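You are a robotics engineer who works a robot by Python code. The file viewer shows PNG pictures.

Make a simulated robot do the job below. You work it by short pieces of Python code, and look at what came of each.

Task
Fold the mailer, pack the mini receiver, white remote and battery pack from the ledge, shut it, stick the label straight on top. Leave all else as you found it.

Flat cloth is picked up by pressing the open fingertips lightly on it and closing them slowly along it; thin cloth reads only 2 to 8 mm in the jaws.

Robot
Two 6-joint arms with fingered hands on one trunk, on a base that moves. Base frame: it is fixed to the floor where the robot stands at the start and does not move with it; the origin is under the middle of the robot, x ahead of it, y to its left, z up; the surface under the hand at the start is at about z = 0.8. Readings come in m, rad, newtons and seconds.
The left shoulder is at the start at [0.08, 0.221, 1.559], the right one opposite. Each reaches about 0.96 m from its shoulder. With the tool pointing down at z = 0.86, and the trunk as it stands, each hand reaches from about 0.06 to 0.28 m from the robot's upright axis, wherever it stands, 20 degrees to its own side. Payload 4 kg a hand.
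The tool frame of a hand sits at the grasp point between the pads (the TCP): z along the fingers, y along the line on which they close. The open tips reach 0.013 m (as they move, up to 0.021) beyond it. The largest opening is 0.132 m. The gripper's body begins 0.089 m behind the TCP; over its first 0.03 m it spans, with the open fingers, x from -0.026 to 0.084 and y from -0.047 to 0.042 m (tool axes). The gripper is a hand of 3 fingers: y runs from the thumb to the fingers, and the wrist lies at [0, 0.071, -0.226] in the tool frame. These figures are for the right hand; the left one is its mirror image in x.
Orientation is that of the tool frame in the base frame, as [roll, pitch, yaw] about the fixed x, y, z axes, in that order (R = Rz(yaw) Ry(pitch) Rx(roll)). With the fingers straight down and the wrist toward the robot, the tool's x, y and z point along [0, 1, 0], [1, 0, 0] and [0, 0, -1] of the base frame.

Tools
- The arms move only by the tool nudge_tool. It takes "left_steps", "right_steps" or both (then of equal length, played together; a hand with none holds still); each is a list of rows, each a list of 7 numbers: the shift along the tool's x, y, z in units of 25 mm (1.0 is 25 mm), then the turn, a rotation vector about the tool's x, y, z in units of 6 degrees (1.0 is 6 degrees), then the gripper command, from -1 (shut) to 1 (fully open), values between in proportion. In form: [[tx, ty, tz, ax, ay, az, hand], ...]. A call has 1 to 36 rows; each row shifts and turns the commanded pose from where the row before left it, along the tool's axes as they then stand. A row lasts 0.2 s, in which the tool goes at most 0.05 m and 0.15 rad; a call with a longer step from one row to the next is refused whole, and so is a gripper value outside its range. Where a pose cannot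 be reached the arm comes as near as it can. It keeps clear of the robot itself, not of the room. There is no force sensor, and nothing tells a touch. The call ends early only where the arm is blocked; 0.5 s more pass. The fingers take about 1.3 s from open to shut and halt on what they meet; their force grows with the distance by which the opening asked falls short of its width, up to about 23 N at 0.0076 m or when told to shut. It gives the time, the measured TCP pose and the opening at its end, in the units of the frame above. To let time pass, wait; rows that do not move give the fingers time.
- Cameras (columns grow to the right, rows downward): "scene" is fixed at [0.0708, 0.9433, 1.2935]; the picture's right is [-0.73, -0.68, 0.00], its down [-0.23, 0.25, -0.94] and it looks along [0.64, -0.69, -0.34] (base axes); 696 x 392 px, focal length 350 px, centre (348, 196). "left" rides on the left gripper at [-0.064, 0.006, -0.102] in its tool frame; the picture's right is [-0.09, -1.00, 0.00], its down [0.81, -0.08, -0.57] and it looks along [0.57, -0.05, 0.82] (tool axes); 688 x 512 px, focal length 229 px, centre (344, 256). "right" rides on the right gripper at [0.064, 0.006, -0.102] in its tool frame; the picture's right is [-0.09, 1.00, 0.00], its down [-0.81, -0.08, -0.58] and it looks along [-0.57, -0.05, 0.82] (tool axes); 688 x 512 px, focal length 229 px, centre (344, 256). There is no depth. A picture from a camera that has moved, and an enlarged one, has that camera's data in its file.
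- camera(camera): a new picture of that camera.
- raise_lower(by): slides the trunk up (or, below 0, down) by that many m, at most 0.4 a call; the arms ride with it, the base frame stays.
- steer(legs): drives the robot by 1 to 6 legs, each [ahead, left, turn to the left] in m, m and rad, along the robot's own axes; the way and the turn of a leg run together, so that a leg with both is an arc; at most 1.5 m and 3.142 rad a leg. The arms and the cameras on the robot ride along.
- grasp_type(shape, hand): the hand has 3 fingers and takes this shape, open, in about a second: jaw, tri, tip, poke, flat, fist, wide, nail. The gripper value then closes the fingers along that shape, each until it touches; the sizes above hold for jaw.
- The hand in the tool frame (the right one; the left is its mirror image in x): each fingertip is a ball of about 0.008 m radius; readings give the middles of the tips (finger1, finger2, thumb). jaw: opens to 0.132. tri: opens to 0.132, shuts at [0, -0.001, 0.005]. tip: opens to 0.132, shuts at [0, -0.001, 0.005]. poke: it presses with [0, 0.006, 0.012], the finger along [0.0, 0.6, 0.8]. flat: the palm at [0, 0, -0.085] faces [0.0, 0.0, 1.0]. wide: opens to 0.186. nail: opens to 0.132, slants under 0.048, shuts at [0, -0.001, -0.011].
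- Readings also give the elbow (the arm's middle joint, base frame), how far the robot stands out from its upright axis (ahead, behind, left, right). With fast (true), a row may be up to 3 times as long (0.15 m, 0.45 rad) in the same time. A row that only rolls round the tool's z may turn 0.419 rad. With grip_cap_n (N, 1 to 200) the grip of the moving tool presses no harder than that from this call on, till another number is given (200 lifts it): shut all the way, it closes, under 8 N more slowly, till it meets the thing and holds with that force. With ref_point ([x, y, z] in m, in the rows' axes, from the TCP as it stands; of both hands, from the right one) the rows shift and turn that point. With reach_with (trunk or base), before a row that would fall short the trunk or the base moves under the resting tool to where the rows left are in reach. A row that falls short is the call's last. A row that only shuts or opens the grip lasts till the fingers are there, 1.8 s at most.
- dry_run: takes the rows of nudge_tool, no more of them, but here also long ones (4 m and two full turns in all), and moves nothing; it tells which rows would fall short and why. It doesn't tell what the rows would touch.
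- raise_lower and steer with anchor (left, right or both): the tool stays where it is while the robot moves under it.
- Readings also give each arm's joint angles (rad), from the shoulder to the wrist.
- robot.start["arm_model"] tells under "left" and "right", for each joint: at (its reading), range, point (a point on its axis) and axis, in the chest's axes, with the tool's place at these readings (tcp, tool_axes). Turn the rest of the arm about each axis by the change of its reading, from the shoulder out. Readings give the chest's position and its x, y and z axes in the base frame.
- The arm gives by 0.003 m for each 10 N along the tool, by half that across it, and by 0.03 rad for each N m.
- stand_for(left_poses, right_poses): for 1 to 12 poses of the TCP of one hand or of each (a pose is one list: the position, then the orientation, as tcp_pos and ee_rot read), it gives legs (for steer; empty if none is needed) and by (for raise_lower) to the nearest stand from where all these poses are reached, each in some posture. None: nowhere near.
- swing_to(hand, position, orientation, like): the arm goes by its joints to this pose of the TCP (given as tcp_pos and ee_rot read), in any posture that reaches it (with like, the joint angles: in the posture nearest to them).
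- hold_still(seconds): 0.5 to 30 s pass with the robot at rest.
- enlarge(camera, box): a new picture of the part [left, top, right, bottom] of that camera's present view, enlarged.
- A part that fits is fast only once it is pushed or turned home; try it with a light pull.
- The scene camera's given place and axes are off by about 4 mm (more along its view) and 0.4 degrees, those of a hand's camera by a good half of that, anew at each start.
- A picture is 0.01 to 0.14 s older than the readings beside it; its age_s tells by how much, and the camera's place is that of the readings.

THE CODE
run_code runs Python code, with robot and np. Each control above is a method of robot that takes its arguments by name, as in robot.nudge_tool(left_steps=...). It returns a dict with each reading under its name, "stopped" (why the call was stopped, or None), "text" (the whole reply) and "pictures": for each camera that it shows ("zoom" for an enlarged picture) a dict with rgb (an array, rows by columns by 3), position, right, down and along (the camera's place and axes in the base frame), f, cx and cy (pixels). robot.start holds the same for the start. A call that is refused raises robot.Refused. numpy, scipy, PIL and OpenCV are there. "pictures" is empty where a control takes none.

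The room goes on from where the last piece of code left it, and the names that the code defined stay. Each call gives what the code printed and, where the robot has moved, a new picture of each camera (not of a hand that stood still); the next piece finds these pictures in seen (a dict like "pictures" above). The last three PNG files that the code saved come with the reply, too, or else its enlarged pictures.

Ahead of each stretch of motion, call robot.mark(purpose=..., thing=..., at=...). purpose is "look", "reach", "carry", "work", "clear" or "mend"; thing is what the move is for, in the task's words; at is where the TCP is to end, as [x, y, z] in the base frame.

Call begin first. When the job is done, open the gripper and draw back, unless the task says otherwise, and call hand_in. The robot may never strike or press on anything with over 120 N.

Request:
begin()

```text
The code runs in /workdir/runs/start0.
clock: 0.0
left_tcp_pos: [0.6441, 0.2575, 0.9835]
left_ee_rot: [-3.139, 0.0, 1.572]
left_gripper_width: 0.1319
left_shape: jaw
left_fingertips: [[-0.0126, 0.0749, 0.0046], [0.012, 0.0741, 0.0054], [0.0, -0.0754, 0.0042]]
left_joint angles: [0.058, 0.937, 0.0, 0.279, -0.04, -1.911, -0.058]
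left_elbow: [0.4048, 0.2398, 1.367]
right_tcp_pos: [0.5995, -0.2205, 0.9428]
right_ee_rot: [-3.139, -0.001, 1.571]
right_gripper_width: 0.132
right_shape: jaw
right_fingertips: [[0.0115, 0.0746, 0.0046], [-0.013, 0.0736, 0.0056], [0.0, -0.0751, 0.004]]
right_joint angles: [0.0, 0.674, 0.0, 0.654, 0.0, -2.025, 0.0]
right_elbow: [0.3443, -0.2188, 1.2915]
trunk travel left (down, up): [-0.811, 0.029]
robot x, y, heading: [-0.0012, 0.0012, 0.003]
stands out: [0.772, 0.29, 0.299, 0.292]
chest position: [0.0048, -0.0005, 1.5582]
chest axes: [[1.0, 0.0, -0.0038], [0.0, 1.0, -0.0001], [0.0038, 0.0001, 1.0]]
at 0 s; pictures: scene, right, left
```

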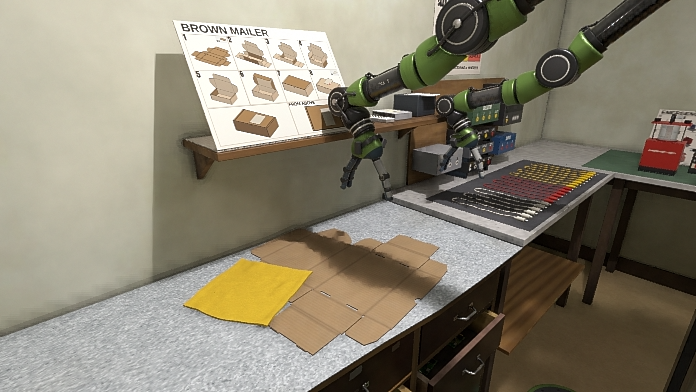

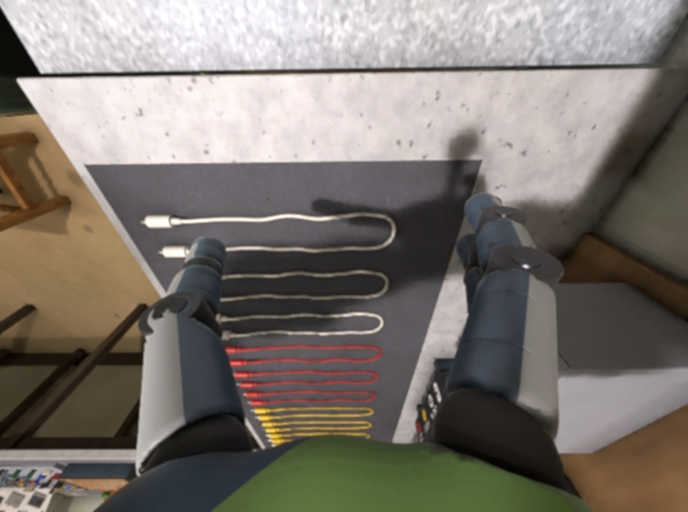

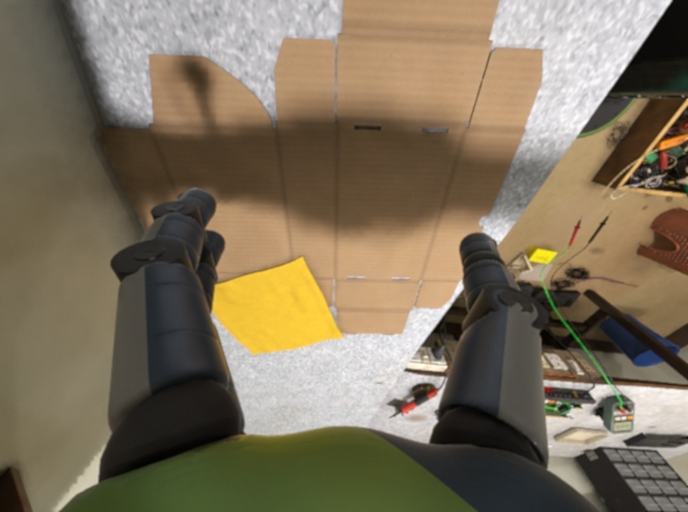

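```python
from PIL import Image
def save(p,name,scale=1):
    im=Image.fromarray(np.asarray(p['rgb']).astype('uint8'))
    if scale!=1: im=im.resize((int(im.width*scale),int(im.height*scale)),Image.LANCZOS)
    im.save(name)
print(robot.start.keys())
print(robot.start['arm_model'])
r=robot.enlarge(camera='scene',box=[165,10,355,160]); save(r['pictures']['zoom'],'z1.png'); print(r['pictures']['zoom']['rgb'].shape)
print(r['text'])
r=robot.enlarge(camera='scene',box=[170,210,470,380]); save(r['pictures']['zoom'],'z2.png')
r=robot.enlarge(camera='scene',box=[320,60,540,200]); save(r['pictures']['zoom'],'z3.png')
```

```text
dict_keys(['stopped', 'text', 'clock', 'left_tcp_pos', 'left_ee_rot', 'left_gripper_width', 'left_shape', 'left_fingertips', 'left_joint angles', 'left_elbow', 'right_tcp_pos', 'right_ee_rot', 'right_gripper_width', 'right_shape', 'right_fingertips', 'right_joint angles', 'right_elbow', 'trunk travel left (down, up)', 'robot x, y, heading', 'stands out', 'chest position', 'chest axes', 'pictures', 'arm_model'])
{'left': {'at': [0.05812, 0.93742, 0.0, 0.27943, -0.03944, -1.91183, -0.05777], 'range': [[-1.8675, 1.8675], [-1.15192, 2.16421], [0.0, 0.0], [0.03491, 2.56563], [-2.86234, 2.86234], [-2.00713, 2.00713], [-3.00197, 3.00197]], 'point': [[0.0737, 0.2206, 0.1041], [0.0741, 0.2207, 0.0005], [0.1648, 0.2259, -0.0658], [0.399, 0.2395, -0.1896], [0.4886, 0.2447, -0.2628], [0.7067, 0.2574, -0.3426], [0.662, 0.2574, -0.3965]], 'axis': [[-0.0038, -0.0001, 1.0], [0.0581, -0.9983, 0.0001], [0.0, 0.0, 0.0], [0.0581, -0.9983, 0.0001], [-0.9377, -0.0545, 0.343], [0.0445, -0.9983, -0.0369], [0.6382, 0.0, 0.7699]], 'slides': [False, False, False, False, False, False, False], 'tcp': [0.6373, 0.2574, -0.5686], 'tool_axes': [[0.0, 1.0, 0.0001], [1.0, 0.0, 0.006], [0.006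, 0.0001, -1.0]]}, 'right': {'at': [0.0, 0.67422, 0.0, 0.65502, 0.0, -2.02493, 0.0], 'range': [[-1.8675, 1.8675], [-1.15192, 2.16421], [0.0, 0.0], [0.03491, 2.56563], [-2.86234, 2.86234], [-2.00713, 2.00713], [-3.00197, 3.00197]], 'point': [[0.0737, -0.221, 0.104], [0.0741, -0.221, 0.0004], [0.1446, -0.221, -0.0872], [0.3388, -0.221, -0.2678], [0.4363, -0.221, -0.3305], [0.6623, -0.2209, -0.3852], [0.6177, -0.2209, -0.4391]], 'axis': [[0.0038, 0.0001, -1.0], [0.0, -1.0, -0.0001], [0.0, 0.0, 0.0], [0.0, -1.0, -0.0001], [0.9719, 0.0001, -0.2354], [0.0, -1.0, -0.0001], [-0.6378, 0.0, -0.7702]], 'slides': [False, False, False, False, False, False, False], 'tcp': [0.5931, -0.2209, -0.6113], 'tool_axes': [[0.0, 1.0, 0.0], [1.0, 0.0, 0.0064], [0.0064, 0.0, -1.0]]}}
(392, 696, 3)
2.61 times; it has an f, cx and cy of its own
at 0 s; pictures: z1.png, z2.png, z3.png
```

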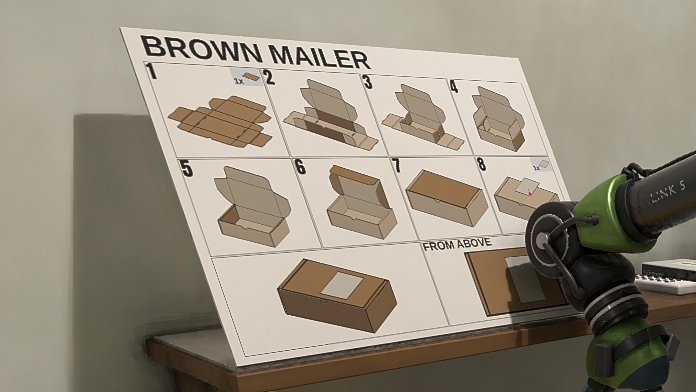

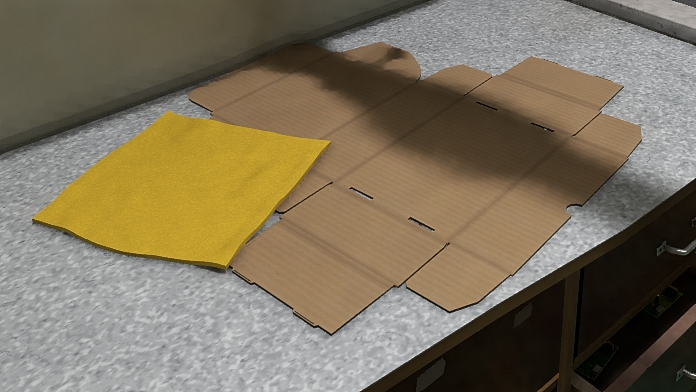

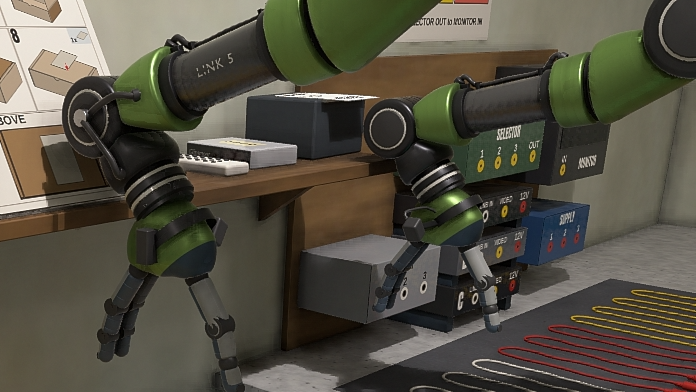

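```python
r=robot.enlarge(camera='scene',box=[180,30,270,80]); save(r['pictures']['zoom'],'z1.png',1.5)
r=robot.enlarge(camera='scene',box=[255,30,345,80]); save(r['pictures']['zoom'],'z2.png',1.5)
r=robot.enlarge(camera='scene',box=[190,65,290,115]); save(r['pictures']['zoom'],'z3.png',1.5)
```

```text
at 0 s; pictures: z1.png, z2.png, z3.png
```

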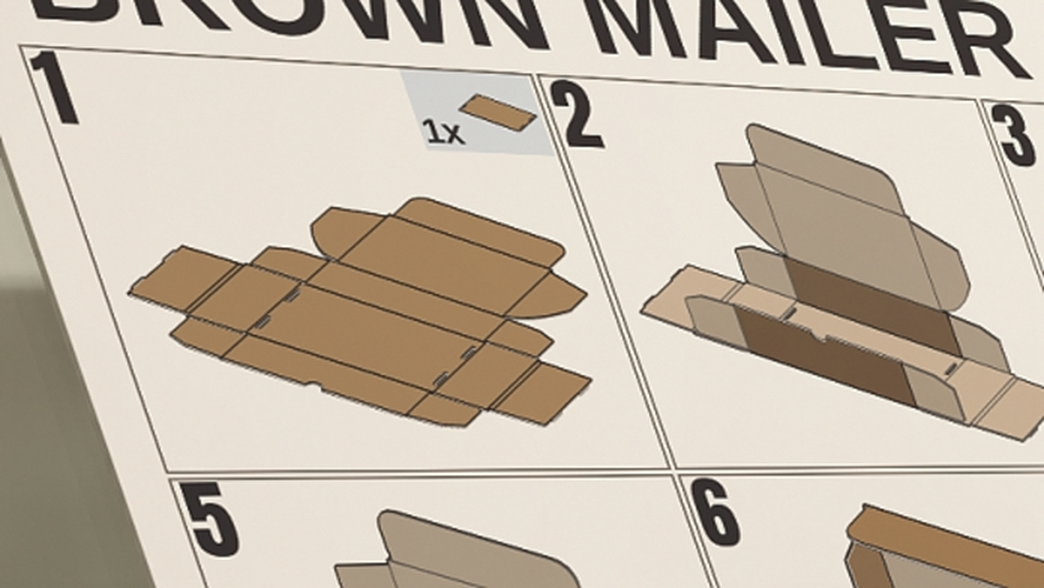

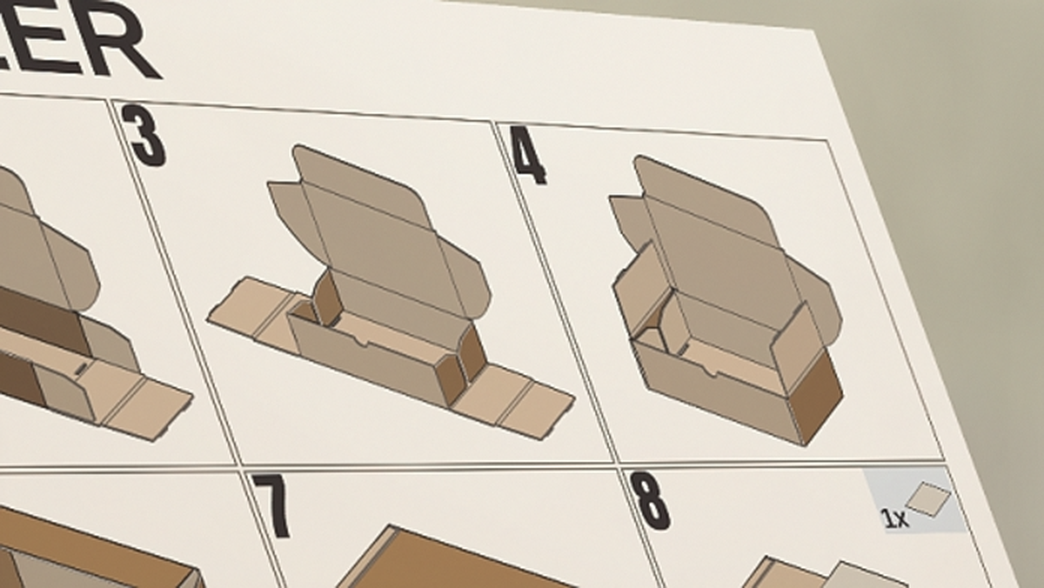

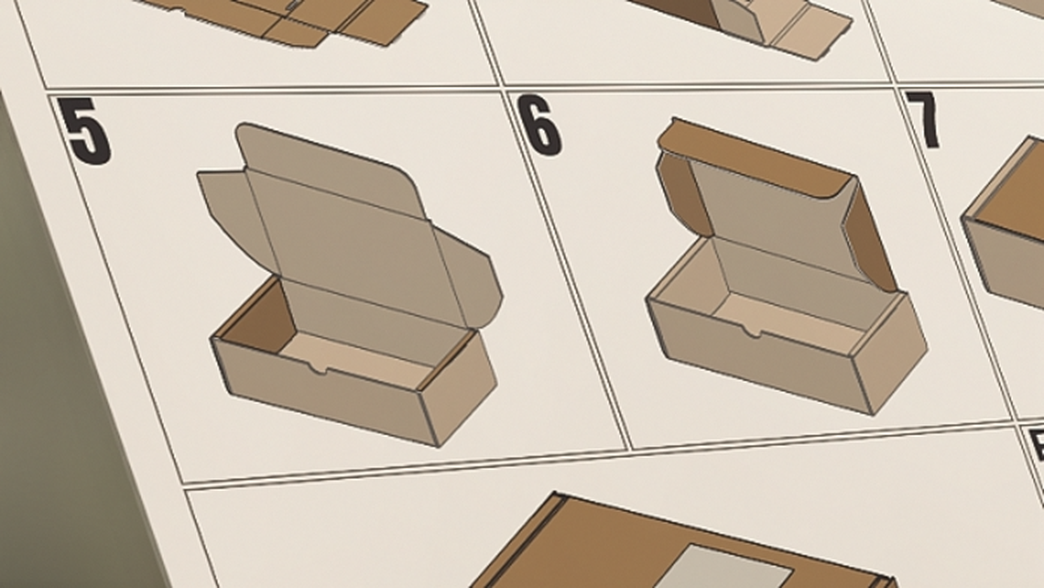

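```python
r=robot.enlarge(camera='scene',box=[265,65,355,135]); save(r['pictures']['zoom'],'z1.png',1.5)
r=robot.enlarge(camera='scene',box=[355,80,455,135]); save(r['pictures']['zoom'],'z2.png',1.5)
r=robot.enlarge(camera='left',box=[70,0,570,372]); save(r['pictures']['zoom'],'z3.png',1.5)
```

```text
at 0 s; pictures: z1.png, z2.png, z3.png
```

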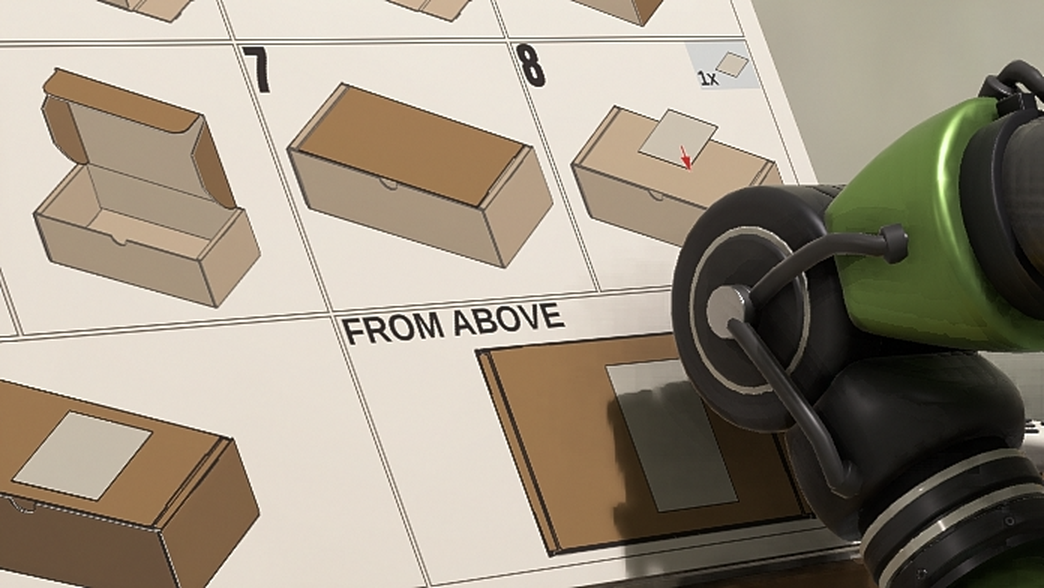

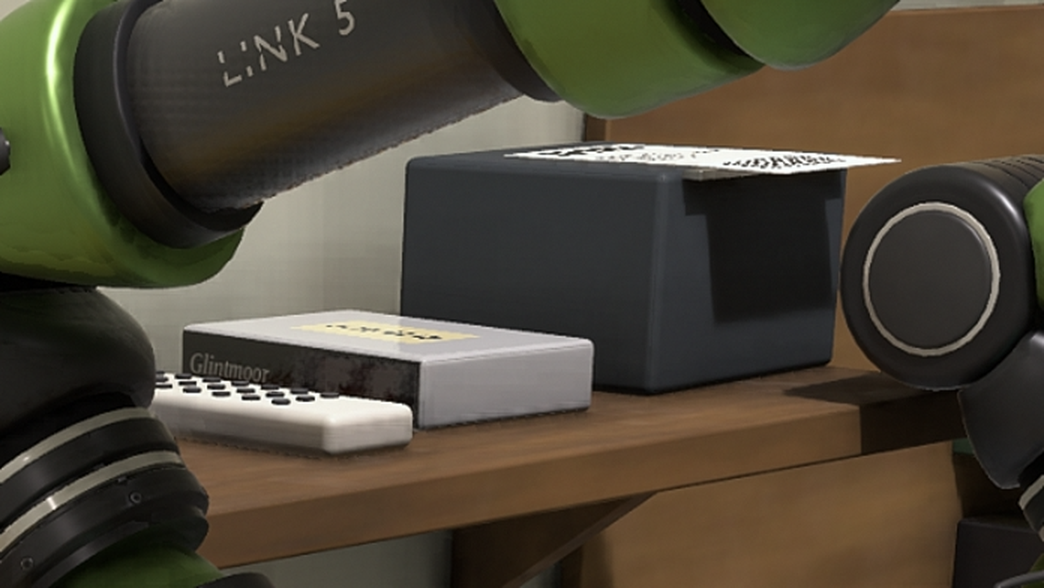

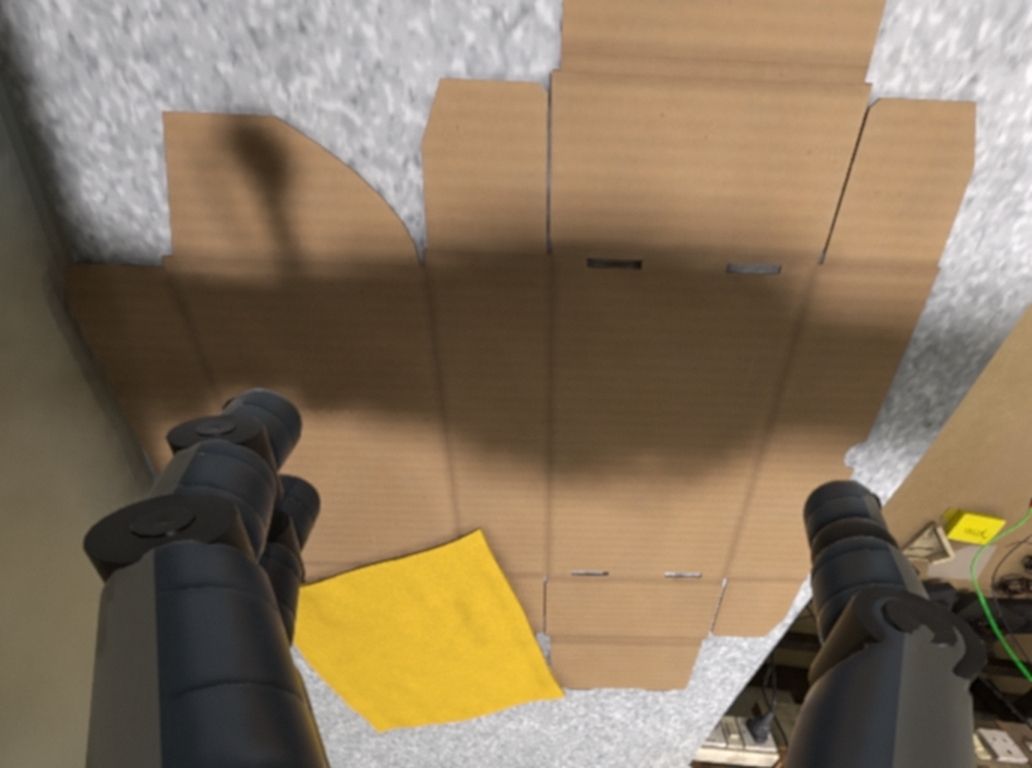

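```python
import cv2, pickle
from scipy.spatial.transform import Rotation as Rot
np.set_printoptions(precision=4,suppress=True,linewidth=160)
P0=robot.start['pictures']
for k,p in P0.items(): print(k,{a:p[a] for a in p if a!='rgb'})
def ray(p,u,v):
    d=np.array(p['along'])+np.array(p['right'])*(u-p['cx'])/p['f']+np.array(p['down'])*(v-p['cy'])/p['f']
    return np.array(p['position']),d/np.linalg.norm(d)
def onz(p,u,v,z):
    o,d=ray(p,u,v); return o+d*(z-o[2])/d[2]
def onplane(p,u,v,pt,n):
    o,d=ray(p,u,v); n=np.array(n,float); return o+d*np.dot(np.array(pt)-o,n)/np.dot(d,n)
def proj(p,X):
    X=np.asarray(X,float)-np.array(p['position'])
    a=X@np.array(p['along'])
    return np.stack([p['cx']+p['f']*(X@np.array(p['right']))/a,p['cy']+p['f']*(X@np.array(p['down']))/a],-1)
def tri(obs):
    A=np.zeros((3,3));b=np.zeros(3)
    for p,u,v in obs:
        o,d=ray(p,u,v);M=np.eye(3)-np.outer(d,d);A+=M;b+=M@o
    X=np.linalg.solve(A,b)
    return X,[float(np.linalg.norm(np.cross(X-ray(*q)[0],ray(*q)[1]))) for q in obs]
def rect(p,z,xr,yr,res=0.0006,grid=0.05,name=None):
    # top-down view: up = +x, right = -y
    xs=np.arange(xr[1],xr[0],-res); ys=np.arange(yr[1],yr[0],-res)
    X,Y=np.meshgrid(xs,ys,indexing='ij')
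    uv=proj(p,np.stack([X,Y,np.full_like(X,z)],-1)).astype('float32')
    im=cv2.remap(np.asarray(p['rgb']).astype('uint8'),uv[...,0]-0.5,uv[...,1]-0.5,cv2.INTER_CUBIC)
    im=np.ascontiguousarray(im)
    if grid:
        ov=im.copy()
        for x in np.arange(np.ceil(xr[0]/grid)*grid,xr[1],grid):
            r=int(round((xr[1]-x)/res)); cv2.line(ov,(0,r),(im.shape[1],r),(0,0,255),1); cv2.putText(im,'%.2f'%x,(2,r-2),0,0.45,(255,0,0),1); cv2.putText(ov,'%.2f'%x,(2,r-2),0,0.45,(255,0,0),1)
        for y in np.arange(np.ceil(yr[0]/grid)*grid,yr[1],grid):
            c=int(round((yr[1]-y)/res)); cv2.line(ov,(c,0),(c,im.shape[0]),(0,0,255),1); cv2.putText(im,'%.2f'%y,(c+2,12),0,0.45,(255,0,0),1); cv2.putText(ov,'%.2f'%y,(c+2,12),0,0.45,(255,0,0),1)
        im=cv2.addWeighted(im,0.7,ov,0.3,0)
    if name: Image.fromarray(im).save(name)
    return im
zs=robot.enlarge(camera='scene',box=[170,210,470,380])['pictures']['zoom']
zl=robot.enlarge(camera='left',box=[70,0,570,372])['pictures']['zoom']
pairs=[((351,187),(572,573)),((373,199),(607,574)),((410,217),(665,575)),((435,230),(700,576)),((477,102),(588,263)),((498,110),(641,264)),((533,123),(727,268)),((555,131),(780,269)),((330,141),(480,530)),((32,220),(379,731)),((227,268),(563,696)),((331,335),(685,689)),((642,127),(975,101)),((384,42),(163,112))]
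for a,b in pairs:
    print(tri([(zs,a[0],a[1]),(zl,b[0]/1.5,b[1]/1.5)]))
```

```text
scene {'position': array([0.0708, 0.9433, 1.2935]), 'right': array([-0.7322, -0.681 ,  0.    ]), 'down': array([-0.2316,  0.249 , -0.9404]), 'along': array([ 0.6405, -0.6886, -0.34  ]), 'f': 350.5, 'cx': 348.0, 'cy': 196.0, 'age_s': 0.109}
right {'position': array([ 0.606 , -0.1568,  1.044 ]), 'right': array([ 0.9958, -0.0921, -0.0011]), 'down': array([-0.0747, -0.8152,  0.5743]), 'along': array([-0.0537, -0.5718, -0.8187]), 'f': 229.0, 'cx': 344.0, 'cy': 256.0, 'age_s': 0.121}
left {'position': array([0.6519, 0.1934, 1.0879]), 'right': array([-0.9957, -0.0926,  0.0001]), 'down': array([-0.0758,  0.815 ,  0.5744]), 'along': array([-0.0533,  0.572 , -0.8186]), 'f': 229.0, 'cx': 344.0, 'cy': 256.0, 'age_s': 0.108}
(array([0.6203, 0.4525, 0.7798]), [0.0023389990106118994, 0.002338999010611816])
(array([0.5896, 0.4509, 0.779 ]), [0.0032292416763002405, 0.0032292416763004066])
(array([0.5401, 0.4472, 0.7795]), [0.003218908514973492, 0.0032189085149734852])
(array([0.5091, 0.4455, 0.779 ]), [0.004059443941546421, 0.004059443941546601])
(array([0.634 , 0.2212, 0.7815]), [0.0028440166289678184, 0.002844016628967747])
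(array([0.6033, 0.2186, 0.7805]), [0.0035047773686779993, 0.0035047773686779694])
(array([0.5532, 0.2156, 0.7803]), [0.004230673996897279, 0.004230673996897265])
(array([0.5228, 0.2133, 0.7804]), [0.0041179031527506915, 0.00411790315275054])
(array([0.6978, 0.412 , 0.7847]), [0.001274992962760661, 0.0012749929627608179])
(array([0.8157, 0.7074, 0.7788]), [0.0019110548544379385, 0.0019110548544381575])
(array([0.612 , 0.6174, 0.7819]), [0.00389518240407447, 0.0038951824040745655])
(array([0.4846, 0.6029, 0.7763]), [0.0031797337584229227, 0.003179733758423126])
(array([0.4515, 0.1334, 0.7784]), [0.004757987511413711, 0.004757987511413725])
(array([0.8456, 0.1766, 0.7845]), [0.003289522872307709, 0.003289522872307596])
at 0 s; pictures: 011_zoom.png, 012_zoom.png
```

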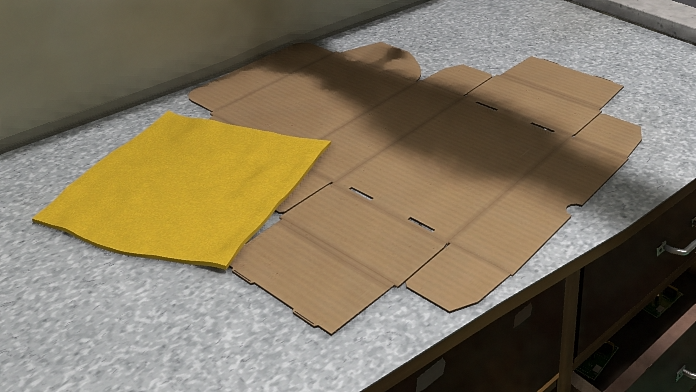

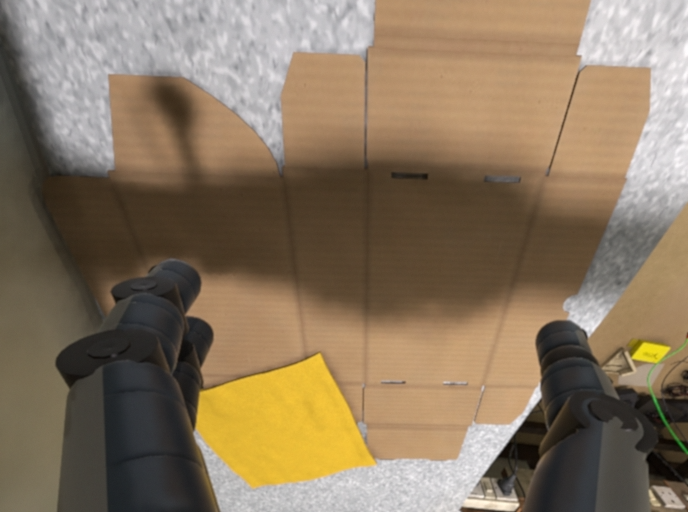

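```python
pl=robot.camera(camera='left')['pictures']['left']
rect(pl,0.78,(0.35,1.0),(0.0,0.8),res=0.0007,name='a.png')
rect(zs,0.78,(0.35,1.0),(0.0,0.8),res=0.0007,name='b.png')
ps=robot.camera(camera='scene')['pictures']['scene']
rect(ps,0.78,(0.2,1.1),(-0.6,1.1),res=0.0014,grid=0.1,name='c.png')
```

```text
at 0 s; pictures: a.png, b.png, c.png
```

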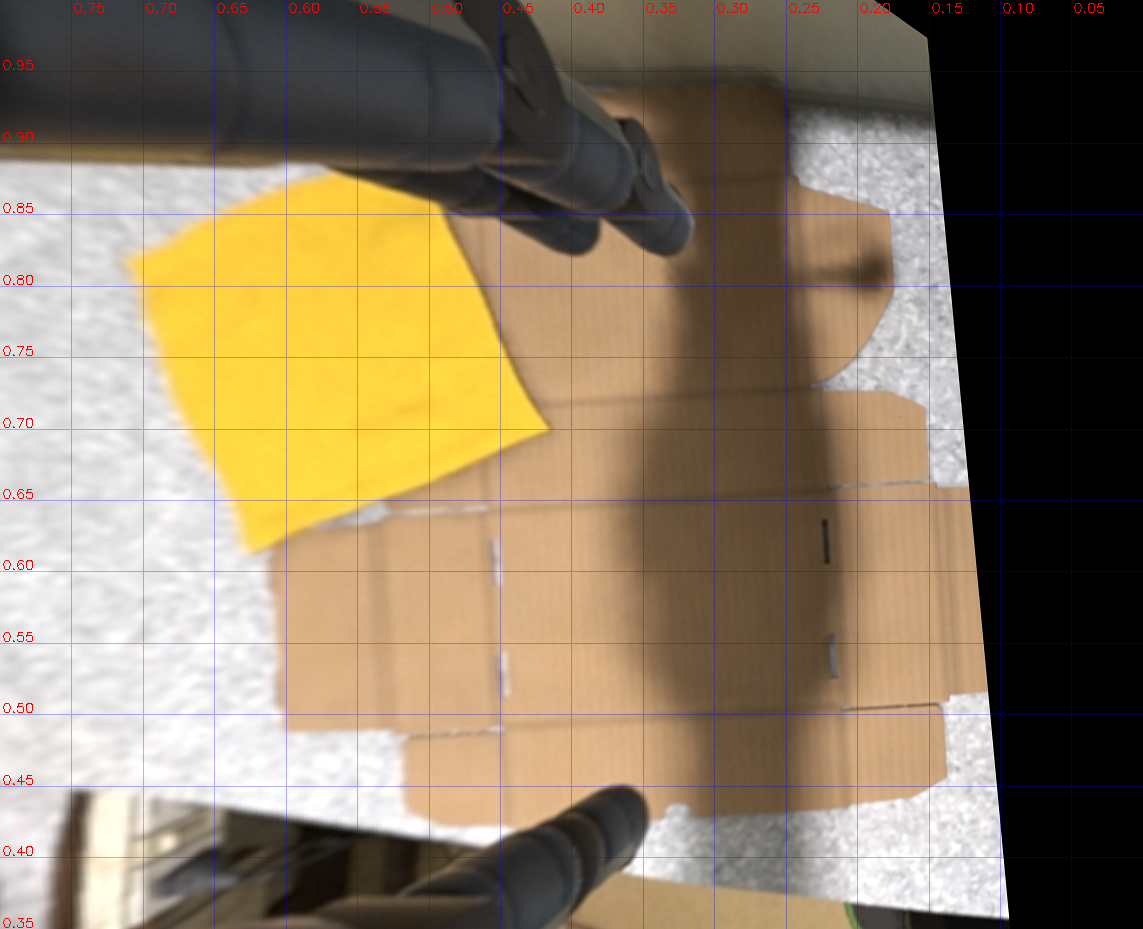

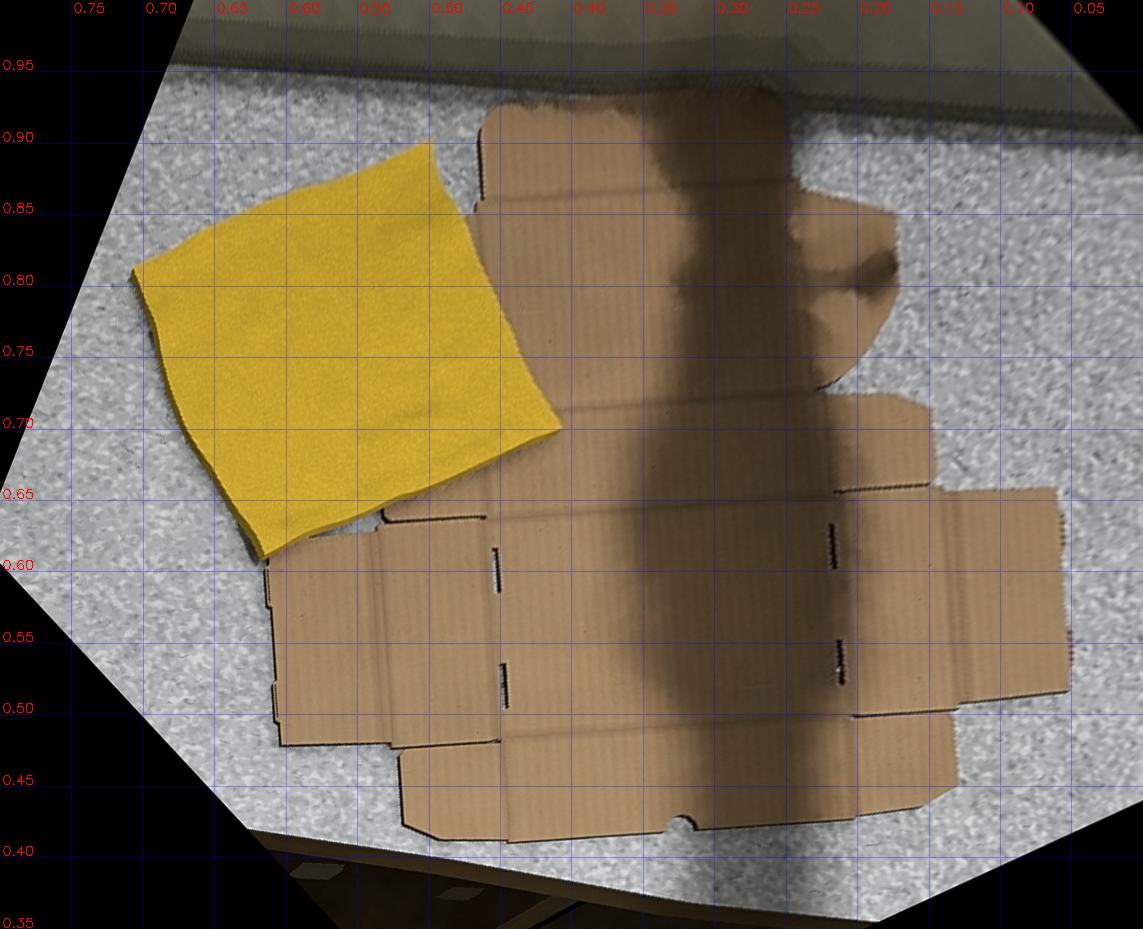

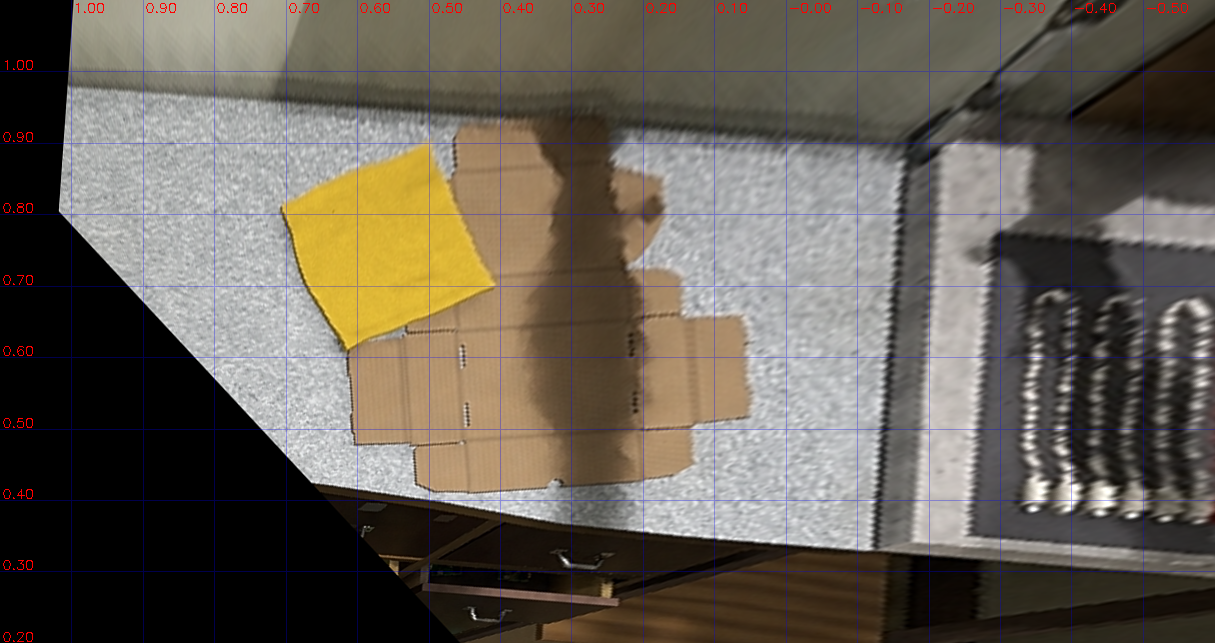

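```python
r=robot.enlarge(camera='scene',box=[255,290,375,360]); save(r['pictures']['zoom'],'z1.png',1.5)
r=robot.enlarge(camera='scene',box=[380,260,620,392]); zd=r['pictures']['zoom']; save(zd,'z2.png',1.5)
r=robot.enlarge(camera='left',box=[420,40,688,460]); zl2=r['pictures']['zoom']; save(zl2,'z3.png',1.5)
```

```text
at 0 s; pictures: z1.png, z2.png, z3.png
```

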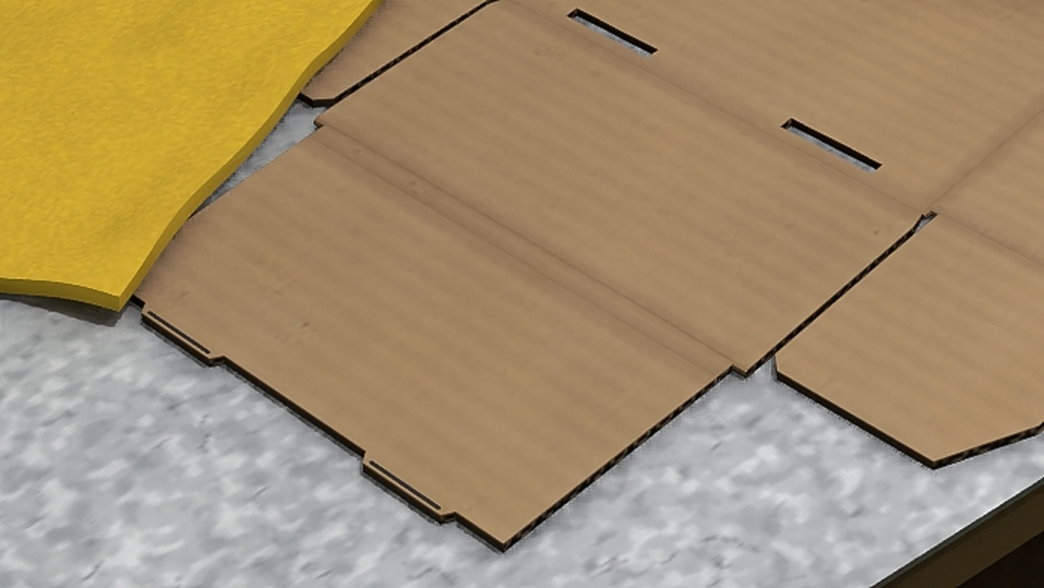

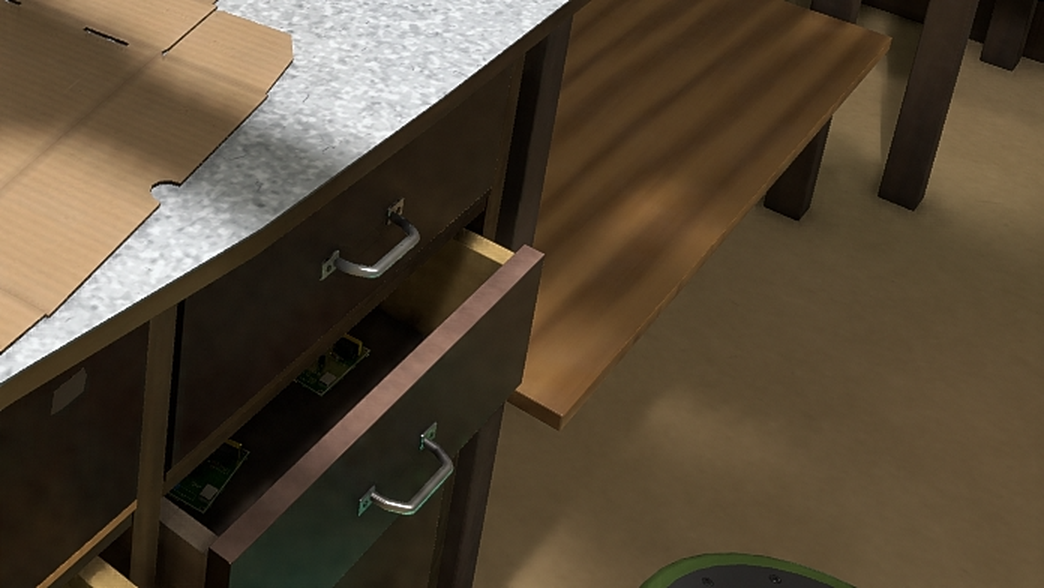

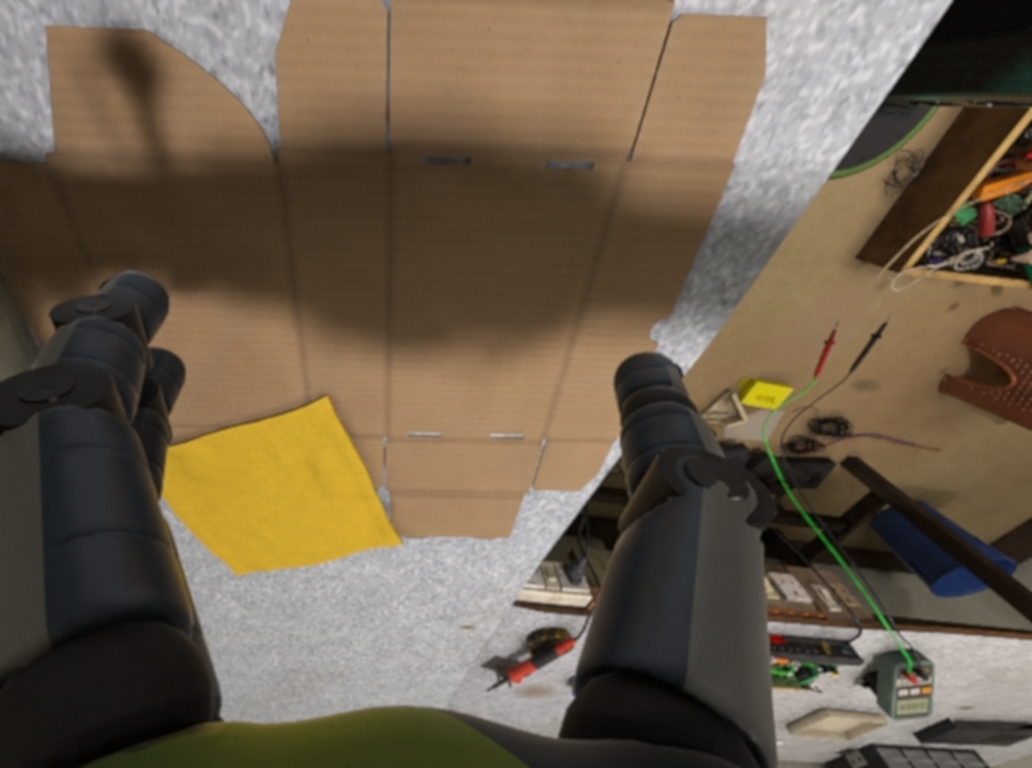

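```python
from scipy.optimize import least_squares
AM=robot.start['arm_model']
S=dict(robot.start)
def chestT(s):
    T=np.eye(4);T[:3,:3]=np.array(s['chest axes']).T;T[:3,3]=s['chest position'];return T
def rv(a,t):
    a=np.asarray(a,float);a=a/np.linalg.norm(a);K=np.array([[0,-a[2],a[1]],[a[2],0,-a[0]],[-a[1],a[0],0]])
    return np.eye(3)+np.sin(t)*K+(1-np.cos(t))*K@K
JI=[0,1,3,4,5,6]
def fk(h,q,C):
    m=AM[h];R=np.eye(3);t=np.zeros(3);pts=[]
    for j in range(7):
        p=np.array(m['point'][j]);pts.append(R@p+t)
        if j==2: continue
        Rj=rv(m['axis'][j],q[j]-m['at'][j]); t=t+R@(p-Rj@p);R=R@Rj
    P=R@np.array(m['tcp'])+t;Rt=R@np.array(m['tool_axes']).T
    return C[:3,:3]@P+C[:3,3],C[:3,:3]@Rt,np.array([C[:3,:3]@p+C[:3,3] for p in pts])
def ik(h,P,R,C,q0):
    rg=np.array(AM[h]['range'])[JI]
    def f(x):
        q=np.zeros(7);q[JI]=x;p,r,_=fk(h,q,C)
        return np.r_[p-P,0.2*Rot.from_matrix(r@R.T).as_rotvec()]
    s=least_squares(f,np.clip(np.array(q0)[JI],rg[:,0]+1e-4,rg[:,1]-1e-4),bounds=(rg[:,0],rg[:,1]),xtol=1e-7,ftol=1e-9,max_nfev=60)
    q=np.zeros(7);q[JI]=s.x
    return q,np.linalg.norm(s.fun)
def pose(s,h): return np.array(s[h+'_tcp_pos']),Rot.from_euler('xyz',s[h+'_ee_rot']).as_matrix()
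C0=chestT(S)
for h in ['left','right']:
    p,r,pts=fk(h,S[h+'_joint angles'],C0);print(p,pose(S,h)[0]);print(r,pose(S,h)[1])
def Rdown(yaw):
    # tool z down; tool y points along heading 'yaw' (deg, from +x)
    y=np.array([np.cos(np.radians(yaw)),np.sin(np.radians(yaw)),0]);z=np.array([0,0,-1.]);return np.c_[np.cross(y,z),y,z]
for dz in [0,-0.1,-0.2,-0.3]:
    C=C0.copy();C[2,3]+=dz
    for h,P,sg in [('left',[0.53,0.3,0.79],1),('right',[0.53,0.1,0.79],-1)]:
        for d in [1,-1]:
            q=np.array(S[h+'_joint angles']);out=[]
            for yaw in range(0,211,30):
                q,e=ik(h,np.array(P),Rdown(yaw*d),C,q);out.append('%d:%s(%.1f,%.1f,%.1f,%.1f)'%(yaw*d,'ok' if e<1e-3 else 'X',q[3],q[4],q[5],q[6]))
            print(dz,h,' '.join(out))
```

```text
[0.6397 0.2569 0.9868] [0.6441 0.2575 0.9835]
[[ 0.0005  1.      0.0021]
 [ 1.     -0.0005  0.0004]
 [ 0.0004  0.0021 -1.    ]] [[-0.0012  1.     -0.0026]
 [ 1.      0.0012 -0.    ]
 [ 0.     -0.0026 -1.    ]]
[ 0.5951 -0.2215  0.9443] [ 0.5995 -0.2205  0.9428]
[[-0.      1.      0.0013]
 [ 1.      0.     -0.0001]
 [-0.0001  0.0013 -1.    ]] [[-0.0002  1.     -0.0026]
 [ 1.      0.0002  0.001 ]
 [ 0.001  -0.0026 -1.    ]]
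0 left 0:X(0.2,-0.1,-1.5,-0.1) 30:X(0.2,0.2,-1.5,0.2) 60:X(0.2,0.5,-1.4,0.5) 90:ok(0.2,0.7,-1.2,0.9) 120:X(0.0,1.0,-0.9,1.0) 150:X(0.0,1.2,-0.6,1.3) 180:X(0.0,1.0,-0.2,1.9) 210:X(0.0,2.0,0.3,1.5)
0 left 0:X(0.2,-0.1,-1.5,-0.1) -30:X(0.2,-0.4,-1.4,-0.4) -60:X(0.2,-0.6,-1.3,-0.8) -90:X(0.0,-0.9,-1.0,-1.0) -120:X(0.0,-1.1,-0.7,-1.2) -150:X(0.0,-1.2,-0.3,-1.6) -180:X(0.0,-2.1,0.2,-1.2) -210:X(0.0,-2.0,0.6,-1.8)
0 right 0:X(0.2,0.4,-1.3,0.4) 30:X(0.2,0.1,-1.4,0.1) 60:X(0.2,-0.2,-1.3,-0.3) 90:X(0.2,-0.5,-1.2,-0.6) 120:X(0.2,-0.8,-1.0,-0.9) 150:X(0.2,-1.0,-0.8,-1.2) 180:X(0.2,-1.1,-0.5,-1.6) 210:X(0.2,-0.5,-0.1,-2.6)
0 right 0:X(0.2,0.4,-1.3,0.4) -30:X(0.2,0.6,-1.2,0.7) -60:X(0.2,0.8,-1.0,1.0) -90:X(0.2,1.0,-0.7,1.3) -120:X(0.2,1.0,-0.3,1.7) -150:X(0.2,2.6,0.1,0.6) -180:X(0.2,2.1,0.5,1.6) -210:X(0.2,2.2,0.8,1.9)
-0.1 left 0:ok(0.8,-0.1,-2.0,-0.2) 30:ok(0.8,0.2,-2.0,0.3) 60:ok(0.9,0.5,-1.9,0.8) 90:ok(1.1,0.7,-1.6,1.2) 120:ok(1.3,0.7,-1.3,1.6) 150:ok(1.4,0.6,-1.0,2.1) 180:ok(1.4,0.2,-0.8,2.9) 210:X(1.4,0.3,-0.7,3.0)
-0.1 left 0:ok(0.8,-0.1,-2.0,-0.2) -30:ok(0.9,-0.4,-1.9,-0.6) -60:ok(1.1,-0.6,-1.7,-1.1) -90:ok(1.2,-0.7,-1.5,-1.5) -120:ok(1.3,-0.6,-1.1,-2.0) -150:ok(1.4,-0.3,-0.9,-2.6) -180:X(1.4,-0.2,-0.7,-3.0) -210:X(1.4,-0.5,-0.5,-3.0)
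-0.1 right 0:X(0.2,0.3,-1.6,0.5) 30:X(0.2,0.1,-1.6,0.1) 60:X(0.2,-0.2,-1.6,-0.3) 90:X(0.2,-0.5,-1.5,-0.7) 120:ok(0.0,-0.7,-1.2,-1.0) 150:X(0.0,-0.9,-1.0,-1.3) 180:X(0.0,-0.9,-0.7,-1.8) 210:X(0.0,-0.2,-0.4,-2.8)
-0.1 right 0:X(0.2,0.3,-1.6,0.5) -30:X(0.2,0.6,-1.4,0.8) -60:X(0.0,0.8,-1.1,1.1) -90:X(0.0,0.9,-0.9,1.5) -120:X(0.0,0.7,-0.5,2.1) -150:X(0.0,0.2,-0.3,3.0) -180:X(0.0,0.5,-0.2,3.0) -210:X(0.0,2.3,1.0,1.8)
-0.2 left 0:X(0.0,-0.1,-1.9,-0.1) 30:X(0.0,0.2,-1.9,0.3) 60:X(0.0,0.5,-1.8,0.7) 90:X(0.0,0.7,-1.6,1.1) 120:X(0.0,0.8,-1.4,1.5) 150:X(0.0,0.7,-1.1,2.0) 180:X(0.0,0.2,-0.9,2.8) 210:X(0.0,0.3,-0.8,3.0)
-0.2 left 0:X(0.0,-0.1,-1.9,-0.1) -30:X(0.0,-0.4,-1.9,-0.6) -60:X(0.0,-0.6,-1.7,-0.9) -90:X(0.0,-0.7,-1.5,-1.3) -120:X(0.0,-0.7,-1.2,-1.8) -150:X(0.0,-0.5,-1.0,-2.5) -180:X(0.0,-0.2,-0.9,-3.0) -210:X(0.0,-0.4,-0.8,-3.0)
-0.2 right 0:ok(0.7,0.4,-2.0,0.6) 30:X(0.4,0.1,-2.0,0.1) 60:X(0.6,-0.3,-2.0,-0.4) 90:ok(0.8,-0.5,-1.9,-0.9) 120:ok(1.0,-0.7,-1.7,-1.4) 150:ok(1.2,-0.7,-1.4,-1.9) 180:ok(1.4,-0.5,-1.2,-2.4) 210:X(1.4,-0.1,-1.0,-3.0)
-0.2 right 0:ok(0.7,0.4,-2.0,0.6) -30:ok(0.9,0.6,-1.9,1.1) -60:ok(1.1,0.7,-1.6,1.6) -90:ok(1.3,0.6,-1.3,2.0) -120:ok(1.4,0.3,-1.1,2.6) -150:X(1.4,0.1,-1.0,3.0) -180:X(1.4,0.3,-0.8,3.0) -210:X(1.3,0.8,-0.3,3.0)
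-0.3 left 0:X(0.0,-0.1,-2.0,-0.2) 30:X(0.0,0.2,-2.0,0.4) 60:X(0.0,0.5,-2.0,0.8) 90:X(0.0,0.7,-1.9,1.2) 120:X(0.0,0.7,-1.6,1.6) 150:X(0.0,0.6,-1.4,2.1) 180:X(0.0,0.2,-1.2,2.9) 210:X(0.0,0.2,-1.1,3.0)
-0.3 left 0:X(0.0,-0.1,-2.0,-0.2) -30:X(0.0,-0.4,-2.0,-0.7) -60:X(0.0,-0.6,-1.9,-1.1) -90:X(0.0,-0.7,-1.7,-1.5) -120:X(0.0,-0.7,-1.5,-1.9) -150:X(0.0,-0.4,-1.2,-2.6) -180:X(0.0,-0.2,-1.1,-3.0) -210:X(0.0,-0.4,-1.1,-3.0)
-0.3 right 0:X(0.0,0.4,-2.0,0.6) 30:X(0.0,0.1,-2.0,0.1) 60:X(0.0,-0.3,-2.0,-0.4) 90:X(0.0,-0.5,-1.9,-0.8) 120:X(0.0,-0.7,-1.7,-1.3) 150:X(0.0,-0.7,-1.4,-1.7) 180:X(0.0,-0.6,-1.2,-2.2) 210:X(0.0,-0.1,-1.0,-3.0)
-0.3 right 0:X(0.0,0.4,-2.0,0.6) -30:X(0.0,0.6,-1.8,1.0) -60:X(0.0,0.7,-1.6,1.4) -90:X(0.0,0.7,-1.3,1.9) -120:X(0.0,0.4,-1.1,2.5) -150:X(0.0,0.2,-1.0,3.0) -180:X(0.0,0.3,-0.9,3.0) -210:X(0.0,0.6,-0.8,3.0)
at 0 s; pictures: none, as the robot has not moved
```

```python
def _sp1(a,p,q):
    p=p-a*(a@p);q=q-a*(a@q);return np.arctan2(a@np.cross(p,q),p@q)
def _sp2(a1,a2,p,q):
    d=a1@a2;al=(d*(a2@p)-a1@q)/(d*d-1);be=(d*(a1@q)-a2@p)/(d*d-1);c=np.cross(a1,a2)
    g2=(p@p-al*al-be*be-2*al*be*d)/(c@c);g=np.sqrt(max(g2,0));out=[]
    for s in (1,-1):
        z=al*a1+be*a2+s*g*c;out.append((_sp1(a1,z,q),_sp1(a2,p,z)))
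    return out
def wrap(a): return (a+np.pi)%(2*np.pi)-np.pi
def ik_all(h,P,R,C):
    m=AM[h];A=[np.array(a)/max(np.linalg.norm(a),1e-9) for a in m['axis']];pt=np.array(m['point']);at=np.array(m['at']);rg=np.array(m['range'])
    R0=np.array(m['tool_axes']).T;U,_,V=np.linalg.svd(R0);R0=U@V
    Pc=C[:3,:3].T@(np.array(P)-C[:3,3]);Rc=C[:3,:3].T@R
    W=Pc+Rc@R0.T@(pt[5]-np.array(m['tcp']))
    sh=pt[1];D=np.linalg.norm(W-sh);u=sh-pt[3];v=pt[5]-pt[3];l1=np.linalg.norm(u);l2=np.linalg.norm(v)
    reach=l1+l2-D
    c=np.clip((l1*l1+l2*l2-D*D)/(2*l1*l2),-1,1);t0=_sp1(A[3],v,u)
    d3=max([at[3]+wrap(t0+s*np.arccos(c)) for s in (1,-1)])-at[3]
    W1=pt[3]+rv(A[3],d3)@v
    sols=[(wrap(a),wrap(b)) for a,b in _sp2(A[0],A[1],W1-sh,(W-sh)*np.linalg.norm(W1-sh)/D)]
    d0,d1=min(sols,key=lambda s:abs(at[0]+s[0]))
    Ra=rv(A[0],d0)@rv(A[1],d1)@rv(A[3],d3);Rw=Ra.T@Rc@R0.T;out=[]
    for d4,d5 in _sp2(A[4],A[5],A[6],Rw@A[6]):
        R6=(rv(A[4],d4)@rv(A[5],d5)).T@Rw;n=np.cross(A[6],[0.3,0.5,0.1]);d6=_sp1(A[6],n,R6@n)
        q=wrap(at+np.array([d0,d1,0,d3,d4,d5,d6]))
        mar=min(np.min((q-rg[:,0])[JI]),np.min((rg[:,1]-q)[JI]),reach*5)
        out.append((q,mar))
    return out
def ik(h,P,R,C,q0=None):
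    o=ik_all(h,P,R,C)
    if q0 is None: return min(o,key=lambda s:s[0][5])
    return min(o,key=lambda s:np.abs(s[0]-q0).sum())
print(ik('left',*pose(S,'left'),C0),ik('right',*pose(S,'right'),C0))
for dz in [-0.1,-0.2,-0.3,-0.4]:
    C=C0.copy();C[2,3]+=dz
    for h,P in [('left',[0.53,0.3,0.79]),('right',[0.53,0.1,0.79])]:
        out=[]
        for yaw in range(-180,180,30):
            q,e=ik(h,np.array(P),Rdown(yaw),C);out.append('%d:%.2f'%(yaw,e))
        print(dz,h,' '.join(out))
# ledge
zz=robot.enlarge(camera='scene',box=[170,110,330,190])['pictures']['zoom'];save(zz,'z1.png',1.5)
```

```text
(array([ 0.0588,  0.9685,  0.    ,  0.2115, -0.0389, -1.8798, -0.0558]), np.float64(-0.030708960047718392)) (array([-0.0012,  0.7117,  0.    ,  0.5792,  0.0016, -1.9918,  0.0007]), np.float64(0.015356973222891757))
-0.1 left -180:0.15 -150:0.42 -120:0.57 -90:0.44 -60:0.28 -30:0.10 0:0.02 30:0.04 60:0.15 90:0.36 120:0.49 150:0.60
-0.1 right -180:0.27 -150:0.03 -120:0.30 -90:0.20 -60:0.07 -30:-0.07 0:-0.18 30:-0.22 60:-0.20 90:-0.11 120:0.02 150:0.16
-0.2 left -180:0.09 -150:0.31 -120:0.63 -90:0.32 -60:0.03 -30:-0.20 0:-0.32 30:-0.30 60:-0.13 90:0.12 120:0.43 150:0.70
-0.2 right -180:0.58 -150:-0.01 -120:0.42 -90:0.51 -60:0.36 -30:0.15 0:0.00 30:-0.03 60:-0.02 90:0.08 120:0.30 150:0.46
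-0.3 left -180:0.05 -150:0.23 -120:0.39 -90:0.11 -60:-0.18 -30:-0.44 0:-0.60 30:-0.56 60:-0.36 90:-0.08 120:0.21 150:0.48
-0.3 right -180:0.51 -150:-0.04 -120:0.32 -90:0.45 -60:0.18 -30:-0.09 0:-0.30 30:-0.40 60:-0.35 90:-0.17 120:0.08 150:0.36
-0.4 left -180:0.01 -150:0.15 -120:0.16 -90:-0.08 -60:-0.35 -30:-0.63 0:-0.84 30:-0.78 60:-0.54 90:-0.26 120:0.01 150:0.22
-0.4 right -180:0.37 -150:-0.05 -120:0.24 -90:0.25 -60:0.00 -30:-0.27 0:-0.51 30:-0.64 60:-0.58 90:-0.36 120:-0.09 150:0.16
at 0 s; pictures: z1.png
```

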